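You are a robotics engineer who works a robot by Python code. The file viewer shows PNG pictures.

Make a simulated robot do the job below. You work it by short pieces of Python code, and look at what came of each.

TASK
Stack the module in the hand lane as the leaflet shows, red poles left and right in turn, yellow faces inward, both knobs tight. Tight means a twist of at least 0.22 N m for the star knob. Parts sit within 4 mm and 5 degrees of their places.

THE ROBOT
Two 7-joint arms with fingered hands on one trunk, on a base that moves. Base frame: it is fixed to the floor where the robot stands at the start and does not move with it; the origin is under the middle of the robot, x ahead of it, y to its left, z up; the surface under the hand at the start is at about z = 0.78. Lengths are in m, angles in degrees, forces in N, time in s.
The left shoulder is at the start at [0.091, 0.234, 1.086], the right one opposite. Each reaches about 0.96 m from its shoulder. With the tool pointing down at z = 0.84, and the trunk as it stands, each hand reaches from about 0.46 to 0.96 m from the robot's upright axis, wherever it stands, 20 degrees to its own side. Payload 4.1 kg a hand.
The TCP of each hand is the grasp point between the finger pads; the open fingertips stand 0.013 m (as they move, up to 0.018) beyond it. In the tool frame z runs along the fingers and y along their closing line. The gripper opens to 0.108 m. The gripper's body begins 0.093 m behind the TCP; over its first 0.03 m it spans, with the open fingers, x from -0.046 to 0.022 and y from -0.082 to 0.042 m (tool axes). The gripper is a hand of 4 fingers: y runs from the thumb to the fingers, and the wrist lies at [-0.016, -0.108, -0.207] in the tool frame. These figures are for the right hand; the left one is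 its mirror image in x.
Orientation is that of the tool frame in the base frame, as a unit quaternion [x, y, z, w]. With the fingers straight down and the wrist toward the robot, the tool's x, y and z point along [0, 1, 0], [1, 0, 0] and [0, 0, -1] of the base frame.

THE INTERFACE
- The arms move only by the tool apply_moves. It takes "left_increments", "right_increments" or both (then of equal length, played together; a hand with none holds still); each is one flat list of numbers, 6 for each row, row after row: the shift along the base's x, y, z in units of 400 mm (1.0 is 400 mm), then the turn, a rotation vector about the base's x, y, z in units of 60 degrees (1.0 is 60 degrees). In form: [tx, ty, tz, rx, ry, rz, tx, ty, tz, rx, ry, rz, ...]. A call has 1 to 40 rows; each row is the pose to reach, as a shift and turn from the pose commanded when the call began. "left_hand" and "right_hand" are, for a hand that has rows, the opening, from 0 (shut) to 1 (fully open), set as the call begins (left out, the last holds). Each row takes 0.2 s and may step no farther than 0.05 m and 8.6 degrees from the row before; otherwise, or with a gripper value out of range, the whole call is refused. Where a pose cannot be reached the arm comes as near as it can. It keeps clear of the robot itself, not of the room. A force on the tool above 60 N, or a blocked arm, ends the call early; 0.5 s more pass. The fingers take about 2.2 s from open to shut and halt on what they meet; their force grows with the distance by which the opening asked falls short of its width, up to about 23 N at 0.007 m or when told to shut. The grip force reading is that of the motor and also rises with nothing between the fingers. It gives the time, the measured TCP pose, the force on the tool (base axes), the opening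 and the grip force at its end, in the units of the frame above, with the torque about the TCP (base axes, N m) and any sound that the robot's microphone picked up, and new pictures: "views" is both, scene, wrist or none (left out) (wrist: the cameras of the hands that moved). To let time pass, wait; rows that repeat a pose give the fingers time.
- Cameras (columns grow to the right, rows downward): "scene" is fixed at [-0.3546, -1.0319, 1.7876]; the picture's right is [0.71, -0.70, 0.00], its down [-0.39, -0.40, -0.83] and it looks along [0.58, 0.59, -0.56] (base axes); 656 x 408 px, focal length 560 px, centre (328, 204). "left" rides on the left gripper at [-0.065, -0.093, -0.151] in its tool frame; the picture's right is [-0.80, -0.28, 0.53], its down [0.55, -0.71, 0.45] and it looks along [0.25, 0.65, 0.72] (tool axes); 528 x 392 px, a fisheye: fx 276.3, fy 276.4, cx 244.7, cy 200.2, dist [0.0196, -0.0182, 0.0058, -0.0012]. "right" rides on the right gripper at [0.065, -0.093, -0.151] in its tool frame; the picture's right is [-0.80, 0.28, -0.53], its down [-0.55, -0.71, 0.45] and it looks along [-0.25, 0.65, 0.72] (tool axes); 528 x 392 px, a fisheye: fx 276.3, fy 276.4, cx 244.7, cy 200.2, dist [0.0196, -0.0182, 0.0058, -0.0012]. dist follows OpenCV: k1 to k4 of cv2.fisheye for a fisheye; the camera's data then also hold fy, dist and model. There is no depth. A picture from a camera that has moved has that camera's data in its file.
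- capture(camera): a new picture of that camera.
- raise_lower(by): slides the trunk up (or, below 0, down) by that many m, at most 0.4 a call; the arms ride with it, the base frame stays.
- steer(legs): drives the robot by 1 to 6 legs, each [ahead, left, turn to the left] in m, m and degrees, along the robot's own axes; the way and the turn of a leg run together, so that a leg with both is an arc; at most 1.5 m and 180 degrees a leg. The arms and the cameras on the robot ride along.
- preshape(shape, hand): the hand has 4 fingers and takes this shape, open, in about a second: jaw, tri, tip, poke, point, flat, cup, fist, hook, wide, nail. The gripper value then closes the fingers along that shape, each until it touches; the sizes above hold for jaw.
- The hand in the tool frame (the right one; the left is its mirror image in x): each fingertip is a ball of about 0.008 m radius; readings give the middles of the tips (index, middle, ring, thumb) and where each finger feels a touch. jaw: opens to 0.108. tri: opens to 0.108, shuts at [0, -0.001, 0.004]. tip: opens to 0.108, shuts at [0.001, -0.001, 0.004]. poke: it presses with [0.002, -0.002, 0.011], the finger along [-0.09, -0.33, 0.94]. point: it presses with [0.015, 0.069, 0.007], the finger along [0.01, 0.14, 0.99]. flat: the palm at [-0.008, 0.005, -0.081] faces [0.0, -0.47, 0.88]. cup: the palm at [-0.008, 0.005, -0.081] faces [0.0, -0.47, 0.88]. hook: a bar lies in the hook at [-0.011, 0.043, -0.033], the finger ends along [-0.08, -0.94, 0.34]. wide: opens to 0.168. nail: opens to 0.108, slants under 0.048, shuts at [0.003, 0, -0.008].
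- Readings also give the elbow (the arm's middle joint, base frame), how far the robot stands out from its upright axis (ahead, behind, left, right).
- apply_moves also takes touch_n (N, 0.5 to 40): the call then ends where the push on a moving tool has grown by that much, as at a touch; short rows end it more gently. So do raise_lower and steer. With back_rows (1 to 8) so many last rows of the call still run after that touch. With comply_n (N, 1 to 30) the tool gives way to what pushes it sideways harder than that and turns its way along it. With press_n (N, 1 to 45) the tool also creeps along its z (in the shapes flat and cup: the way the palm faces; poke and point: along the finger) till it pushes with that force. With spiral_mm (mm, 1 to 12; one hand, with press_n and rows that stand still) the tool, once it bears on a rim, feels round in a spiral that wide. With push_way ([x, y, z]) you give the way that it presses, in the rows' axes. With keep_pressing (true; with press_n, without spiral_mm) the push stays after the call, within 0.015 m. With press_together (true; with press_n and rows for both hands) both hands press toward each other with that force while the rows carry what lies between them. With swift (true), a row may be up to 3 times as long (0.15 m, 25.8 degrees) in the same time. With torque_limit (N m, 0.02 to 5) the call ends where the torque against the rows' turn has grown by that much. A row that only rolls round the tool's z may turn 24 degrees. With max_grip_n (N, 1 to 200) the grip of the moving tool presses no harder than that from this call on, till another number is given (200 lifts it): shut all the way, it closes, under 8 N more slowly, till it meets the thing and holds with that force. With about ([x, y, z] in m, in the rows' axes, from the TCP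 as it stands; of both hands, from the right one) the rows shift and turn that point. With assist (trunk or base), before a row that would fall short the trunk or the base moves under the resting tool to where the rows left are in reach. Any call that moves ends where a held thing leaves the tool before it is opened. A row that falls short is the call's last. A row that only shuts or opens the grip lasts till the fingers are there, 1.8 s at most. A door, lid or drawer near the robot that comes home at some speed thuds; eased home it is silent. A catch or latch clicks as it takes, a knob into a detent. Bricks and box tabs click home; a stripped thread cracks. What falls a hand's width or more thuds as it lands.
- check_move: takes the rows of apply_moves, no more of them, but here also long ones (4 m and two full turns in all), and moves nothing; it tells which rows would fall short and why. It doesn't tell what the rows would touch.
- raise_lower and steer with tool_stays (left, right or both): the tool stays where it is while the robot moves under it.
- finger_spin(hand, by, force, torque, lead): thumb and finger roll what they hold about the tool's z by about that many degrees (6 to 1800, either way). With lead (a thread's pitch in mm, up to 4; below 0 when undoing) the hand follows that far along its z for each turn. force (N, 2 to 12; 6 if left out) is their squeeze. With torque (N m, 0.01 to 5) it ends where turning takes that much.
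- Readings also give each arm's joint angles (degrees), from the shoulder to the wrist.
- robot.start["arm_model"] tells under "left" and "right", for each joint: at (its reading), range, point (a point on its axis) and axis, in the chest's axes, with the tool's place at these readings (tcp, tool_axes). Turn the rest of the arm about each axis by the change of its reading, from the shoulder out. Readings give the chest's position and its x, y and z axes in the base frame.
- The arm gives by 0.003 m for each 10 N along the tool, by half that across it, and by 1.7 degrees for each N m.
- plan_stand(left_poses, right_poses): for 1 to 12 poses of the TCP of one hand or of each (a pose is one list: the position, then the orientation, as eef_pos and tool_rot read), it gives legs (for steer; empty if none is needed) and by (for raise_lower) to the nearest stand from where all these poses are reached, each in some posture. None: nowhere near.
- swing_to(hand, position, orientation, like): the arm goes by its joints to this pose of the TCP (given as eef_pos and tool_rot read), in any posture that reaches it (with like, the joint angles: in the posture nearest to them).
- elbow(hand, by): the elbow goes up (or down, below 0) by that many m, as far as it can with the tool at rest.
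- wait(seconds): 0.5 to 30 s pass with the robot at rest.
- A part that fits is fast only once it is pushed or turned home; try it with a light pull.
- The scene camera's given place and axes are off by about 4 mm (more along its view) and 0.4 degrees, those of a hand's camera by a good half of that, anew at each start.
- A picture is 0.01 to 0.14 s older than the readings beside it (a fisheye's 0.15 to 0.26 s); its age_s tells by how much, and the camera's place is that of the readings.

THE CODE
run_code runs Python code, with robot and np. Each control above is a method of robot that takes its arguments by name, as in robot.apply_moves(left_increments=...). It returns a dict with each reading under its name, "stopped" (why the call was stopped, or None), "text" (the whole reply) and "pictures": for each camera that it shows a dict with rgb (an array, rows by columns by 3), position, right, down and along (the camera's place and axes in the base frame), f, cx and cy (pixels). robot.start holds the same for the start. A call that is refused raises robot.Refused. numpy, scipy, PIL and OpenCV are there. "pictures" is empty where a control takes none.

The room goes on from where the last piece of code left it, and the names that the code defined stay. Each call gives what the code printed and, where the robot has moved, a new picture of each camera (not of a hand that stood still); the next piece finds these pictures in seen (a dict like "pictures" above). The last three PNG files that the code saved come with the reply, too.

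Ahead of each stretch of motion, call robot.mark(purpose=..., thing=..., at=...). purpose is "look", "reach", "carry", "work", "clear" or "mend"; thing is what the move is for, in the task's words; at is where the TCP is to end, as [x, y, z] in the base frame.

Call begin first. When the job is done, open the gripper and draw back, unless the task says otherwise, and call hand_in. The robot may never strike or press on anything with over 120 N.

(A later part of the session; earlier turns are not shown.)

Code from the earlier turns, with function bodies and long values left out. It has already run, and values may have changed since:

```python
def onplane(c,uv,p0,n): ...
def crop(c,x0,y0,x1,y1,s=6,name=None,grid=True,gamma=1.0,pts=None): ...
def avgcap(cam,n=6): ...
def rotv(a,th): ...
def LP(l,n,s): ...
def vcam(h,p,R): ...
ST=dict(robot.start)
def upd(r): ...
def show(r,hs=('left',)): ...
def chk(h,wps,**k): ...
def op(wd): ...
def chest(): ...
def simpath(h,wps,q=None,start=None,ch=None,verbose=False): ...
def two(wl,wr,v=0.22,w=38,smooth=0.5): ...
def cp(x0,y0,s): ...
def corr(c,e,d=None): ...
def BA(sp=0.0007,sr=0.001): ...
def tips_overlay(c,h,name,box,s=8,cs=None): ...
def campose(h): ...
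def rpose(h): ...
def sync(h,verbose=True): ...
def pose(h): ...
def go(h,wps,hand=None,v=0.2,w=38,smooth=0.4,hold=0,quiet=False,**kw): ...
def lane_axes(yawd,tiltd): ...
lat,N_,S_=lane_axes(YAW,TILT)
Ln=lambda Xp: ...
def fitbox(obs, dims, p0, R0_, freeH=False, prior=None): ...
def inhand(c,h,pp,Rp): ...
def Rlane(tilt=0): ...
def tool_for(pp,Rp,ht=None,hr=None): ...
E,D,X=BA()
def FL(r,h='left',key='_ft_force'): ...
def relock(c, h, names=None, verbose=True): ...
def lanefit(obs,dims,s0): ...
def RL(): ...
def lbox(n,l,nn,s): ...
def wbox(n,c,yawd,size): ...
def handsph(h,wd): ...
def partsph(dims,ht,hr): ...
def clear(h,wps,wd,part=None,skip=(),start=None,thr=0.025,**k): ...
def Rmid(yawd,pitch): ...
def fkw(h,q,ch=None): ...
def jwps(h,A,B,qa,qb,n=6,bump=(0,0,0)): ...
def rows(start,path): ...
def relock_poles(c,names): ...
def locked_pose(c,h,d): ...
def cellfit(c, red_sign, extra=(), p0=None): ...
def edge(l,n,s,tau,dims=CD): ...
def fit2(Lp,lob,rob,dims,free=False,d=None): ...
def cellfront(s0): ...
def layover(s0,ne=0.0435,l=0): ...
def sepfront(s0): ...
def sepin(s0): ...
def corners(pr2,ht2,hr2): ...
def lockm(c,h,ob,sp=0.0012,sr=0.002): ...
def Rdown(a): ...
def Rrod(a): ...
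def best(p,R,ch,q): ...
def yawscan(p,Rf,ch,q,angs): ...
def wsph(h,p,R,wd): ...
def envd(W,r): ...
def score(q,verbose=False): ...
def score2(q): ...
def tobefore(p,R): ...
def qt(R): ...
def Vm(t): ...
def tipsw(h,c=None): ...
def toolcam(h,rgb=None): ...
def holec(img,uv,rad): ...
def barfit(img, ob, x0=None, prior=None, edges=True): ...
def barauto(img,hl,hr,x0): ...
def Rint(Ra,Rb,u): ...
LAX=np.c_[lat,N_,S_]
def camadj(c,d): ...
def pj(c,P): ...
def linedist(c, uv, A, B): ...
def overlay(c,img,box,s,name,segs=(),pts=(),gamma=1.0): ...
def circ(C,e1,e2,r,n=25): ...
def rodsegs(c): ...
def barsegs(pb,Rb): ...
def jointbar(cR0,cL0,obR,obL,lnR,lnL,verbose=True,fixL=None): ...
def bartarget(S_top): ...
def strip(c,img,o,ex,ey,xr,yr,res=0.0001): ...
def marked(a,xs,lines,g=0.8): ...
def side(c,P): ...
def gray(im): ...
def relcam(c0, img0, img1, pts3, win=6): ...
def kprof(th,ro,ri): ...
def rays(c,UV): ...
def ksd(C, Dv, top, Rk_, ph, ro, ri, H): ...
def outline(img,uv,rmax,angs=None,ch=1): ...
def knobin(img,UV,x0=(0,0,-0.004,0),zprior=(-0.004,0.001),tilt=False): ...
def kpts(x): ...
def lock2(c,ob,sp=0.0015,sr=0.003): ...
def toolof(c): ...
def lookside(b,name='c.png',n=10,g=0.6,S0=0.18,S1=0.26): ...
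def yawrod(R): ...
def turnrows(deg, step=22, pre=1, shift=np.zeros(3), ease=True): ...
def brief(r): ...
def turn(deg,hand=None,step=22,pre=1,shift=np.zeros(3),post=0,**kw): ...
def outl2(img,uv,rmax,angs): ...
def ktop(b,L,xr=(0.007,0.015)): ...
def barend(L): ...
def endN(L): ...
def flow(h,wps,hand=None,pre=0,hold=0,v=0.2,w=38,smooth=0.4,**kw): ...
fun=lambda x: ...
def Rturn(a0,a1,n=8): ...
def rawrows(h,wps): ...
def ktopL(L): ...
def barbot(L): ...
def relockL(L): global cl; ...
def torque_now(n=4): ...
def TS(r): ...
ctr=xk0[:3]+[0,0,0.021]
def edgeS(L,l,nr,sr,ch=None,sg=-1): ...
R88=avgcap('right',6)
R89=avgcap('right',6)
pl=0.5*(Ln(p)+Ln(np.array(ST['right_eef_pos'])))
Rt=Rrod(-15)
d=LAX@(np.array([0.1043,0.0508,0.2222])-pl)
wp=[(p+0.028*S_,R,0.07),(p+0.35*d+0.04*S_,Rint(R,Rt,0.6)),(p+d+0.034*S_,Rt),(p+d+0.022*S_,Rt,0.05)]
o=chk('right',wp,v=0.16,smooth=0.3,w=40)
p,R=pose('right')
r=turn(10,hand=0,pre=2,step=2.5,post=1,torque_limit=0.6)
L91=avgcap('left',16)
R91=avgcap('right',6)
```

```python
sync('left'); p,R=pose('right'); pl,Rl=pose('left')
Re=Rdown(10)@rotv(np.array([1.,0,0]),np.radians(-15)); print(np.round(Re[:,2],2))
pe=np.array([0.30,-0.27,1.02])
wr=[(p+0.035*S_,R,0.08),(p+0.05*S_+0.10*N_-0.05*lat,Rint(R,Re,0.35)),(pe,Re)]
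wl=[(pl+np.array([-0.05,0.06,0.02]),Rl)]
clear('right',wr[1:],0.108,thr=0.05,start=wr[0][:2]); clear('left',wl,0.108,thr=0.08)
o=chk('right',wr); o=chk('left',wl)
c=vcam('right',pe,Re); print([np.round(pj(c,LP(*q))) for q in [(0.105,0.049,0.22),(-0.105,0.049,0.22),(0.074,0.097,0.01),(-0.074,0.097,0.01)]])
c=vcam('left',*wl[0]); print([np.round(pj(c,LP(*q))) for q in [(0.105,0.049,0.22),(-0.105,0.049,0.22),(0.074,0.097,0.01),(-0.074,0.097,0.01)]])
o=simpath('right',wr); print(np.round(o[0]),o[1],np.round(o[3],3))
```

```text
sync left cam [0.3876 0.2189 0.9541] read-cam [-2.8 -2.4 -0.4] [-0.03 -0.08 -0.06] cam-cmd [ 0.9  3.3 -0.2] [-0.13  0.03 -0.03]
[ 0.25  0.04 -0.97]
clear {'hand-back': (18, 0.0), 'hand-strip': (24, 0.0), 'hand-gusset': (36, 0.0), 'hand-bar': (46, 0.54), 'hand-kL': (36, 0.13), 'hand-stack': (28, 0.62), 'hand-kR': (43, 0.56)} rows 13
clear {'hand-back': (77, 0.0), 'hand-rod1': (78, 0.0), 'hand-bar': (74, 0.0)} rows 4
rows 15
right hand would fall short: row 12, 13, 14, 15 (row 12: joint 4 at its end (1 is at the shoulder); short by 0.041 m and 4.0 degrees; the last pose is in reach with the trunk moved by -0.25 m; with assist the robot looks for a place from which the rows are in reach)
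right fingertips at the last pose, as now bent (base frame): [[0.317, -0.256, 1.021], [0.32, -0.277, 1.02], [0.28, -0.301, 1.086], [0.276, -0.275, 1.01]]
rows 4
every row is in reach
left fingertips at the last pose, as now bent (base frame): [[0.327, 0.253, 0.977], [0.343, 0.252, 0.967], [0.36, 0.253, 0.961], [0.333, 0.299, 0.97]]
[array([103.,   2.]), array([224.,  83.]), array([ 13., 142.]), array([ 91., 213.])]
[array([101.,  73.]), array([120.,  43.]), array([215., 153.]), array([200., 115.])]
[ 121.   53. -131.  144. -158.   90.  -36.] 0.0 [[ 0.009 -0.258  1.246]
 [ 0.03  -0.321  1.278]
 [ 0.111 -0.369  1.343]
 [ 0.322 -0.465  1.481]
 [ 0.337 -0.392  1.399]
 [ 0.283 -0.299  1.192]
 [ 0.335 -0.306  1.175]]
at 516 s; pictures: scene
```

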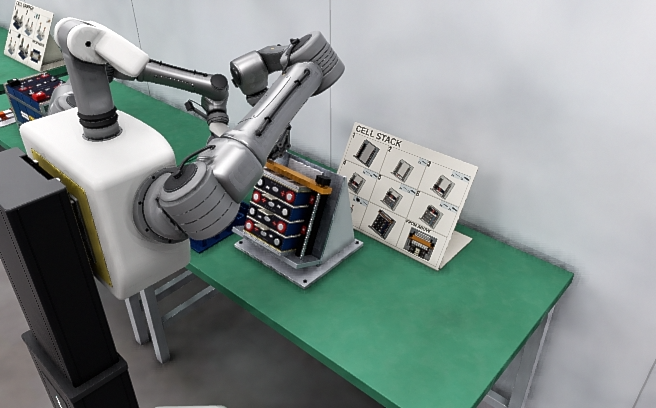

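```python
pe=LP(0.0,0.15,0.315); Re=Rint(R,Rdown(-15),0.5)
wr=[(p+0.006*S_,R,0.015),(p+0.04*S_+0.002*N_,R,0.08),(pe,Re,0.12)]
o=chk('right',wr,smooth=0.3)
inc=two(wl,wr,smooth=0.3); print(np.round(np.array(inc['right_increments']).reshape(-1,6)[:,:3]@LAX*400,1))
first=np.linalg.norm(inc['right_increments'][:3])*400
if 'every row' in o['text']:
    robot.mark(purpose='clear',thing='star knob',at=[float(x) for x in pe])
    if first<1.5:
        inc={k:v[6:] for k,v in inc.items()}
    r=robot.apply_moves(**inc,right_hand=1.0,left_hand=1.0); upd(r); show(r,('left','right')); sync('left'); sync('right')
    print([l for l in r['text'].split('\n') if not l.startswith(('left','right'))])
    S92=avgcap('scene',12); L92=avgcap('left',10); R92=avgcap('right',10)
    crop(S92,215,135,375,300,6,'s.png',grid=False); crop(L92,40,10,290,220,4,'l.png',grid=False); crop(R92,20,100,400,392,3,'r.png',grid=False,gamma=0.8)
```

```text
rows 12
every row is in reach
right fingertips at the last pose, as now bent (base frame): [[0.437, -0.05, 1.169], [0.43, -0.07, 1.171], [0.417, -0.077, 1.251], [0.392, -0.047, 1.18]]
[[  -0.    -0.     1. ]
 [  -0.    -0.     3.8]
 [   0.     0.3   11.3]
 [  -0.     1.2   26.2]
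 [  -4.1    5.8   40. ]
 [ -18.3   19.4   49.1]
 [ -34.5   35.    57.2]
 [ -50.7   50.5   65.2]
 [ -67.    66.    73.3]
 [ -83.2   81.5   81.4]
 [ -98.2   95.8   88.9]
 [-103.9  101.2   91.7]]
t 519.7 stopped: None
  left p [0.3354, 0.2758, 0.9753] q [0.959, 0.028, -0.28, 0.038] F [0.5, 0.3, -0.6] T [0.03, -0.01, -0.04] w 0.1044 g 0.0 J [63.9, 85.7, -78.0, 105.8, 144.4, -76.0, -59.4]
  right p [0.4157, -0.0543, 1.1782] q [0.805, 0.583, -0.093, -0.056] F [0.0, 0.0, 1.1] T [-0.02, 0.01, -0.02] w 0.1041 g 0.1 J [126.4, 37.1, -97.6, 101.5, -77.3, 81.2, -77.4]
  > left joints allow a turn about the tool's z of: [130.0, -240.0]
  > right joints allow a turn about the tool's z of: [290.0, -80.0]
sync left cam [0.3366 0.2764 0.9746] read-cam [-1.2 -0.6  0.7] [ 0.1  -0.2  -0.06] cam-cmd [-51.   57.4  20.6] [-0.13  0.12  0.  ]
sync right cam [ 0.4148 -0.0533  1.1795] read-cam [ 0.9 -1.  -1.3] [-0.04  0.09 -0.05] cam-cmd [ -48.9 -107.5  125.3] [  1.6  -11.53   2.28]
['time_s: 519.7', 'trunk travel left (down, up): [-0.752, 0.188]', 'robot x, y, heading: [-0.0688, -0.1, 1.7]', 'stands out: [0.587, 0.289, 0.666, 0.324]', 'chest position: [-0.063, -0.0936, 1.2444]', 'chest axes: [[0.9996, 0.0281, -0.0038], [-0.0281, 0.9996, -0.002], [0.0037, 0.0021, 1.0]]']
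at 520 s; pictures: scene, right, left, s.png, l.png, r.png
```

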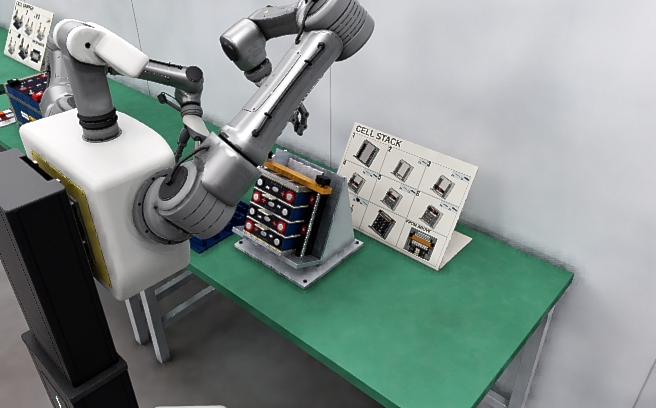

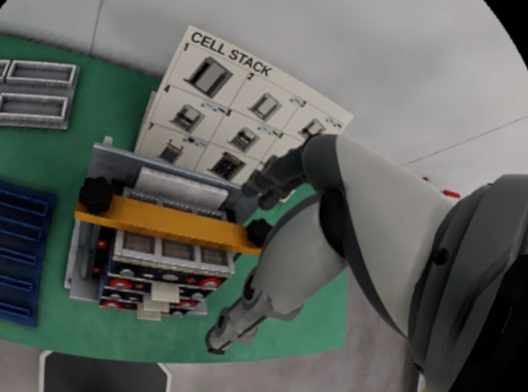

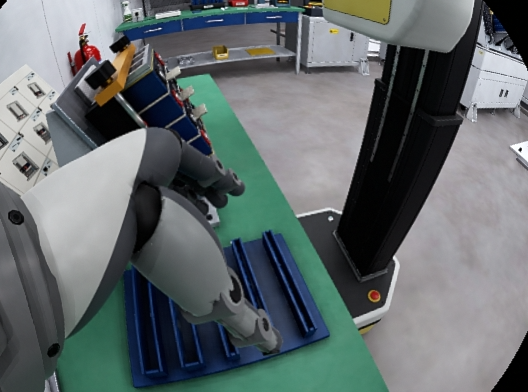

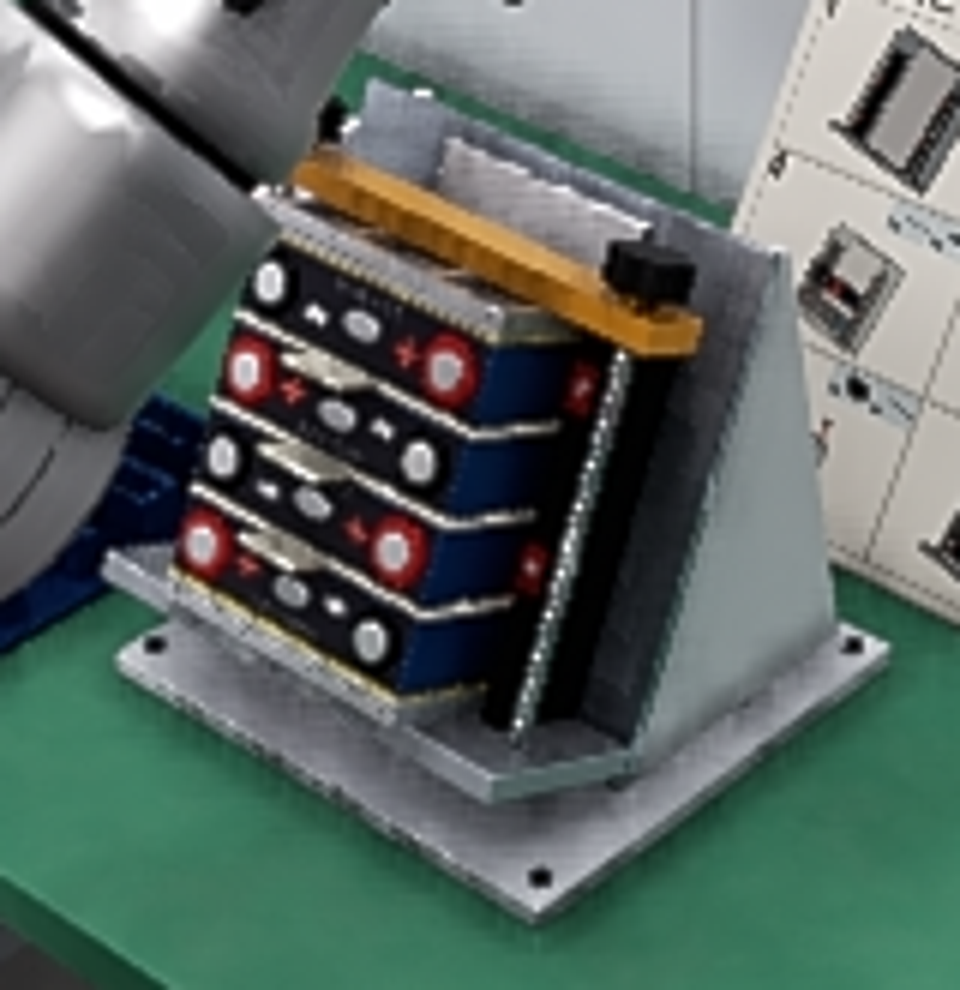

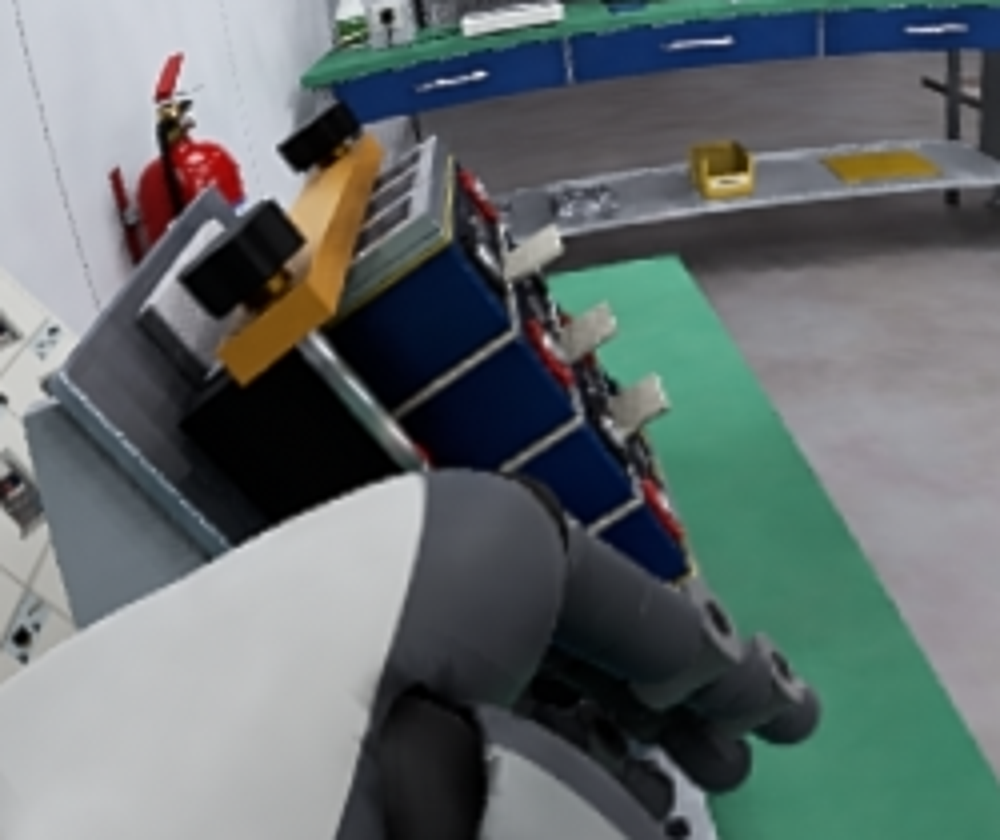

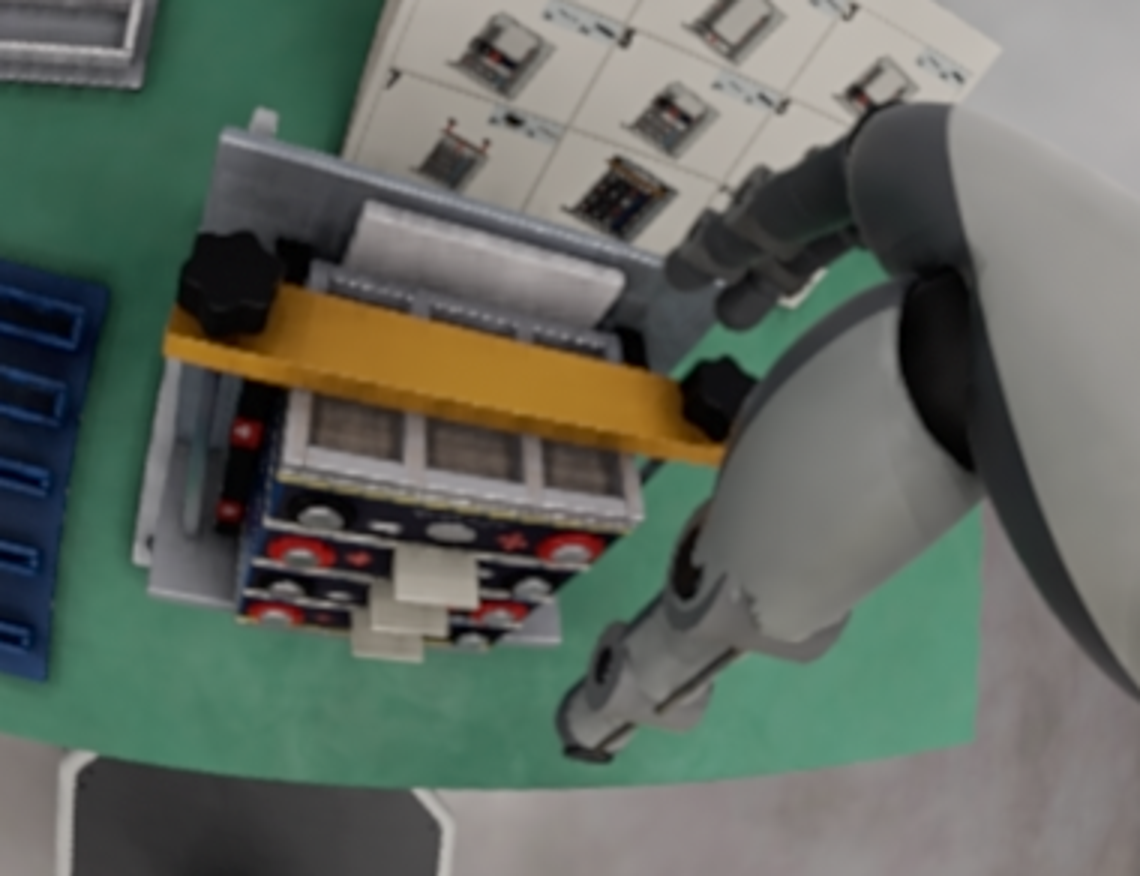

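```python
cs=corr(S92,E['scene'])
a,xs,ys=strip(cs,S92['rgb'],LP(0,0.097,0),-lat,S_,(-0.11,0.11),(0.0,0.22),res=0.00025); marked(a,xs,(-0.078,-0.074,-0.07,0.07,0.074,0.078)).save('a.png')
c=corr(R92,E['right']); f=cp(20,100,3)
c=lock2(c,{'labL2':f(246,432),'labL1':f(230,511),'fFL':f(150,592)})
for k,uv in {'top plate front-left':f(281,466),'top plate front-right':f(641,518)}.items(): print(k,np.round(Ln(onplane(c,uv,LP(0,0,0.1903),S_))*1e3,1))
cl2=corr(L92,E['left'])
a,xs,ys=strip(cl2,L92['rgb'],LP(0.074,0,0),N_,S_,(0.02,0.14),(0.0,0.22),res=0.00025); marked(a,xs,(0.093,0.097,0.101)).save('b.png')
```

```text
lock [ 0.3 -0.3  0.1] [-0.05 -0.05  0.01] [ 0.3  0.3 -0.3 -0.1 -0.3 -0.6]
top plate front-left [ 74.2  99.6 190.3]
top plate front-right [-72.5  97.5 190.3]
at 520 s; pictures: a.png, b.png
```

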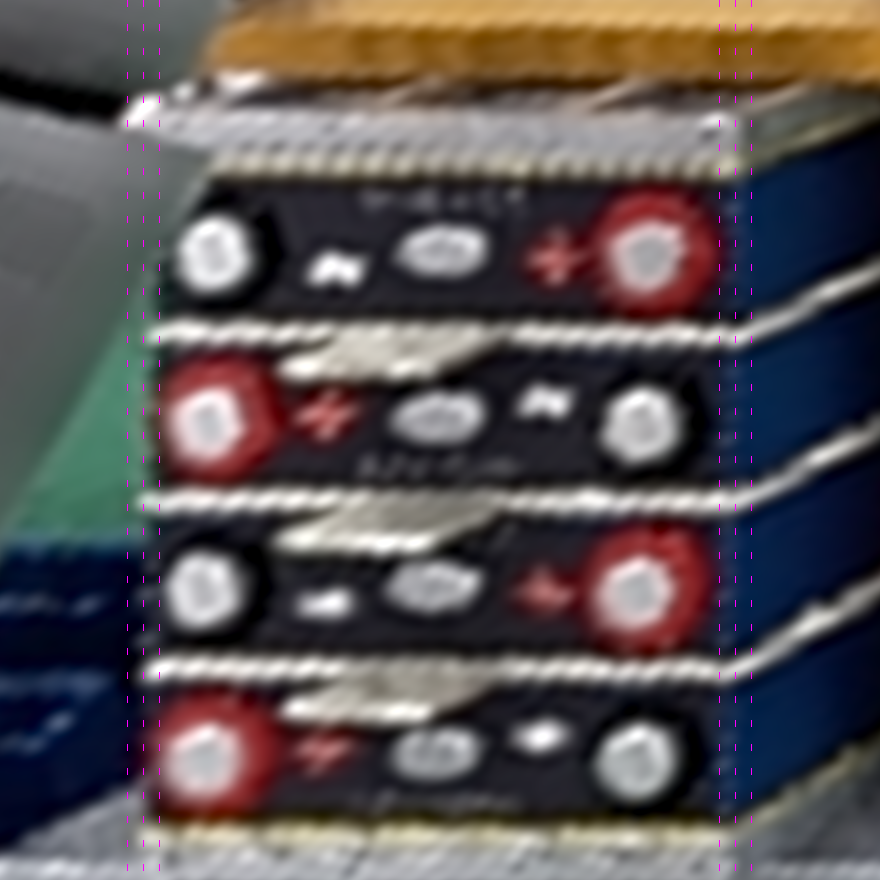

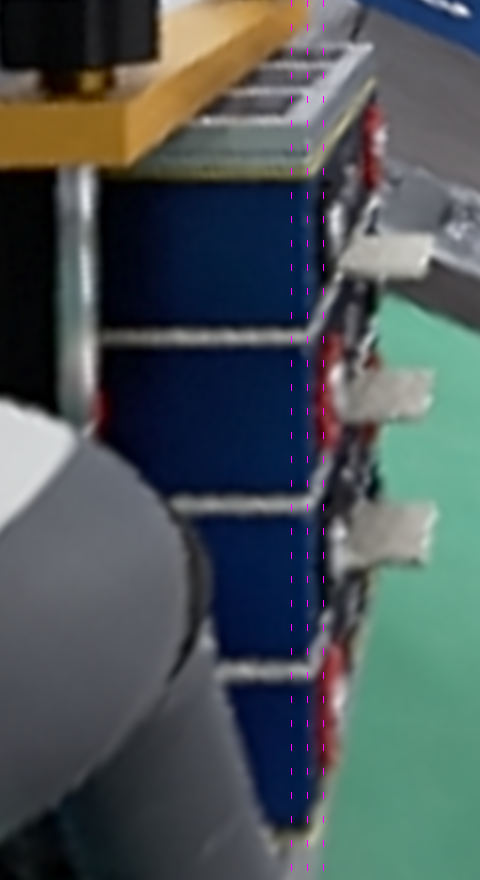

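Request:
hand_in()

```text
Handed in.
```

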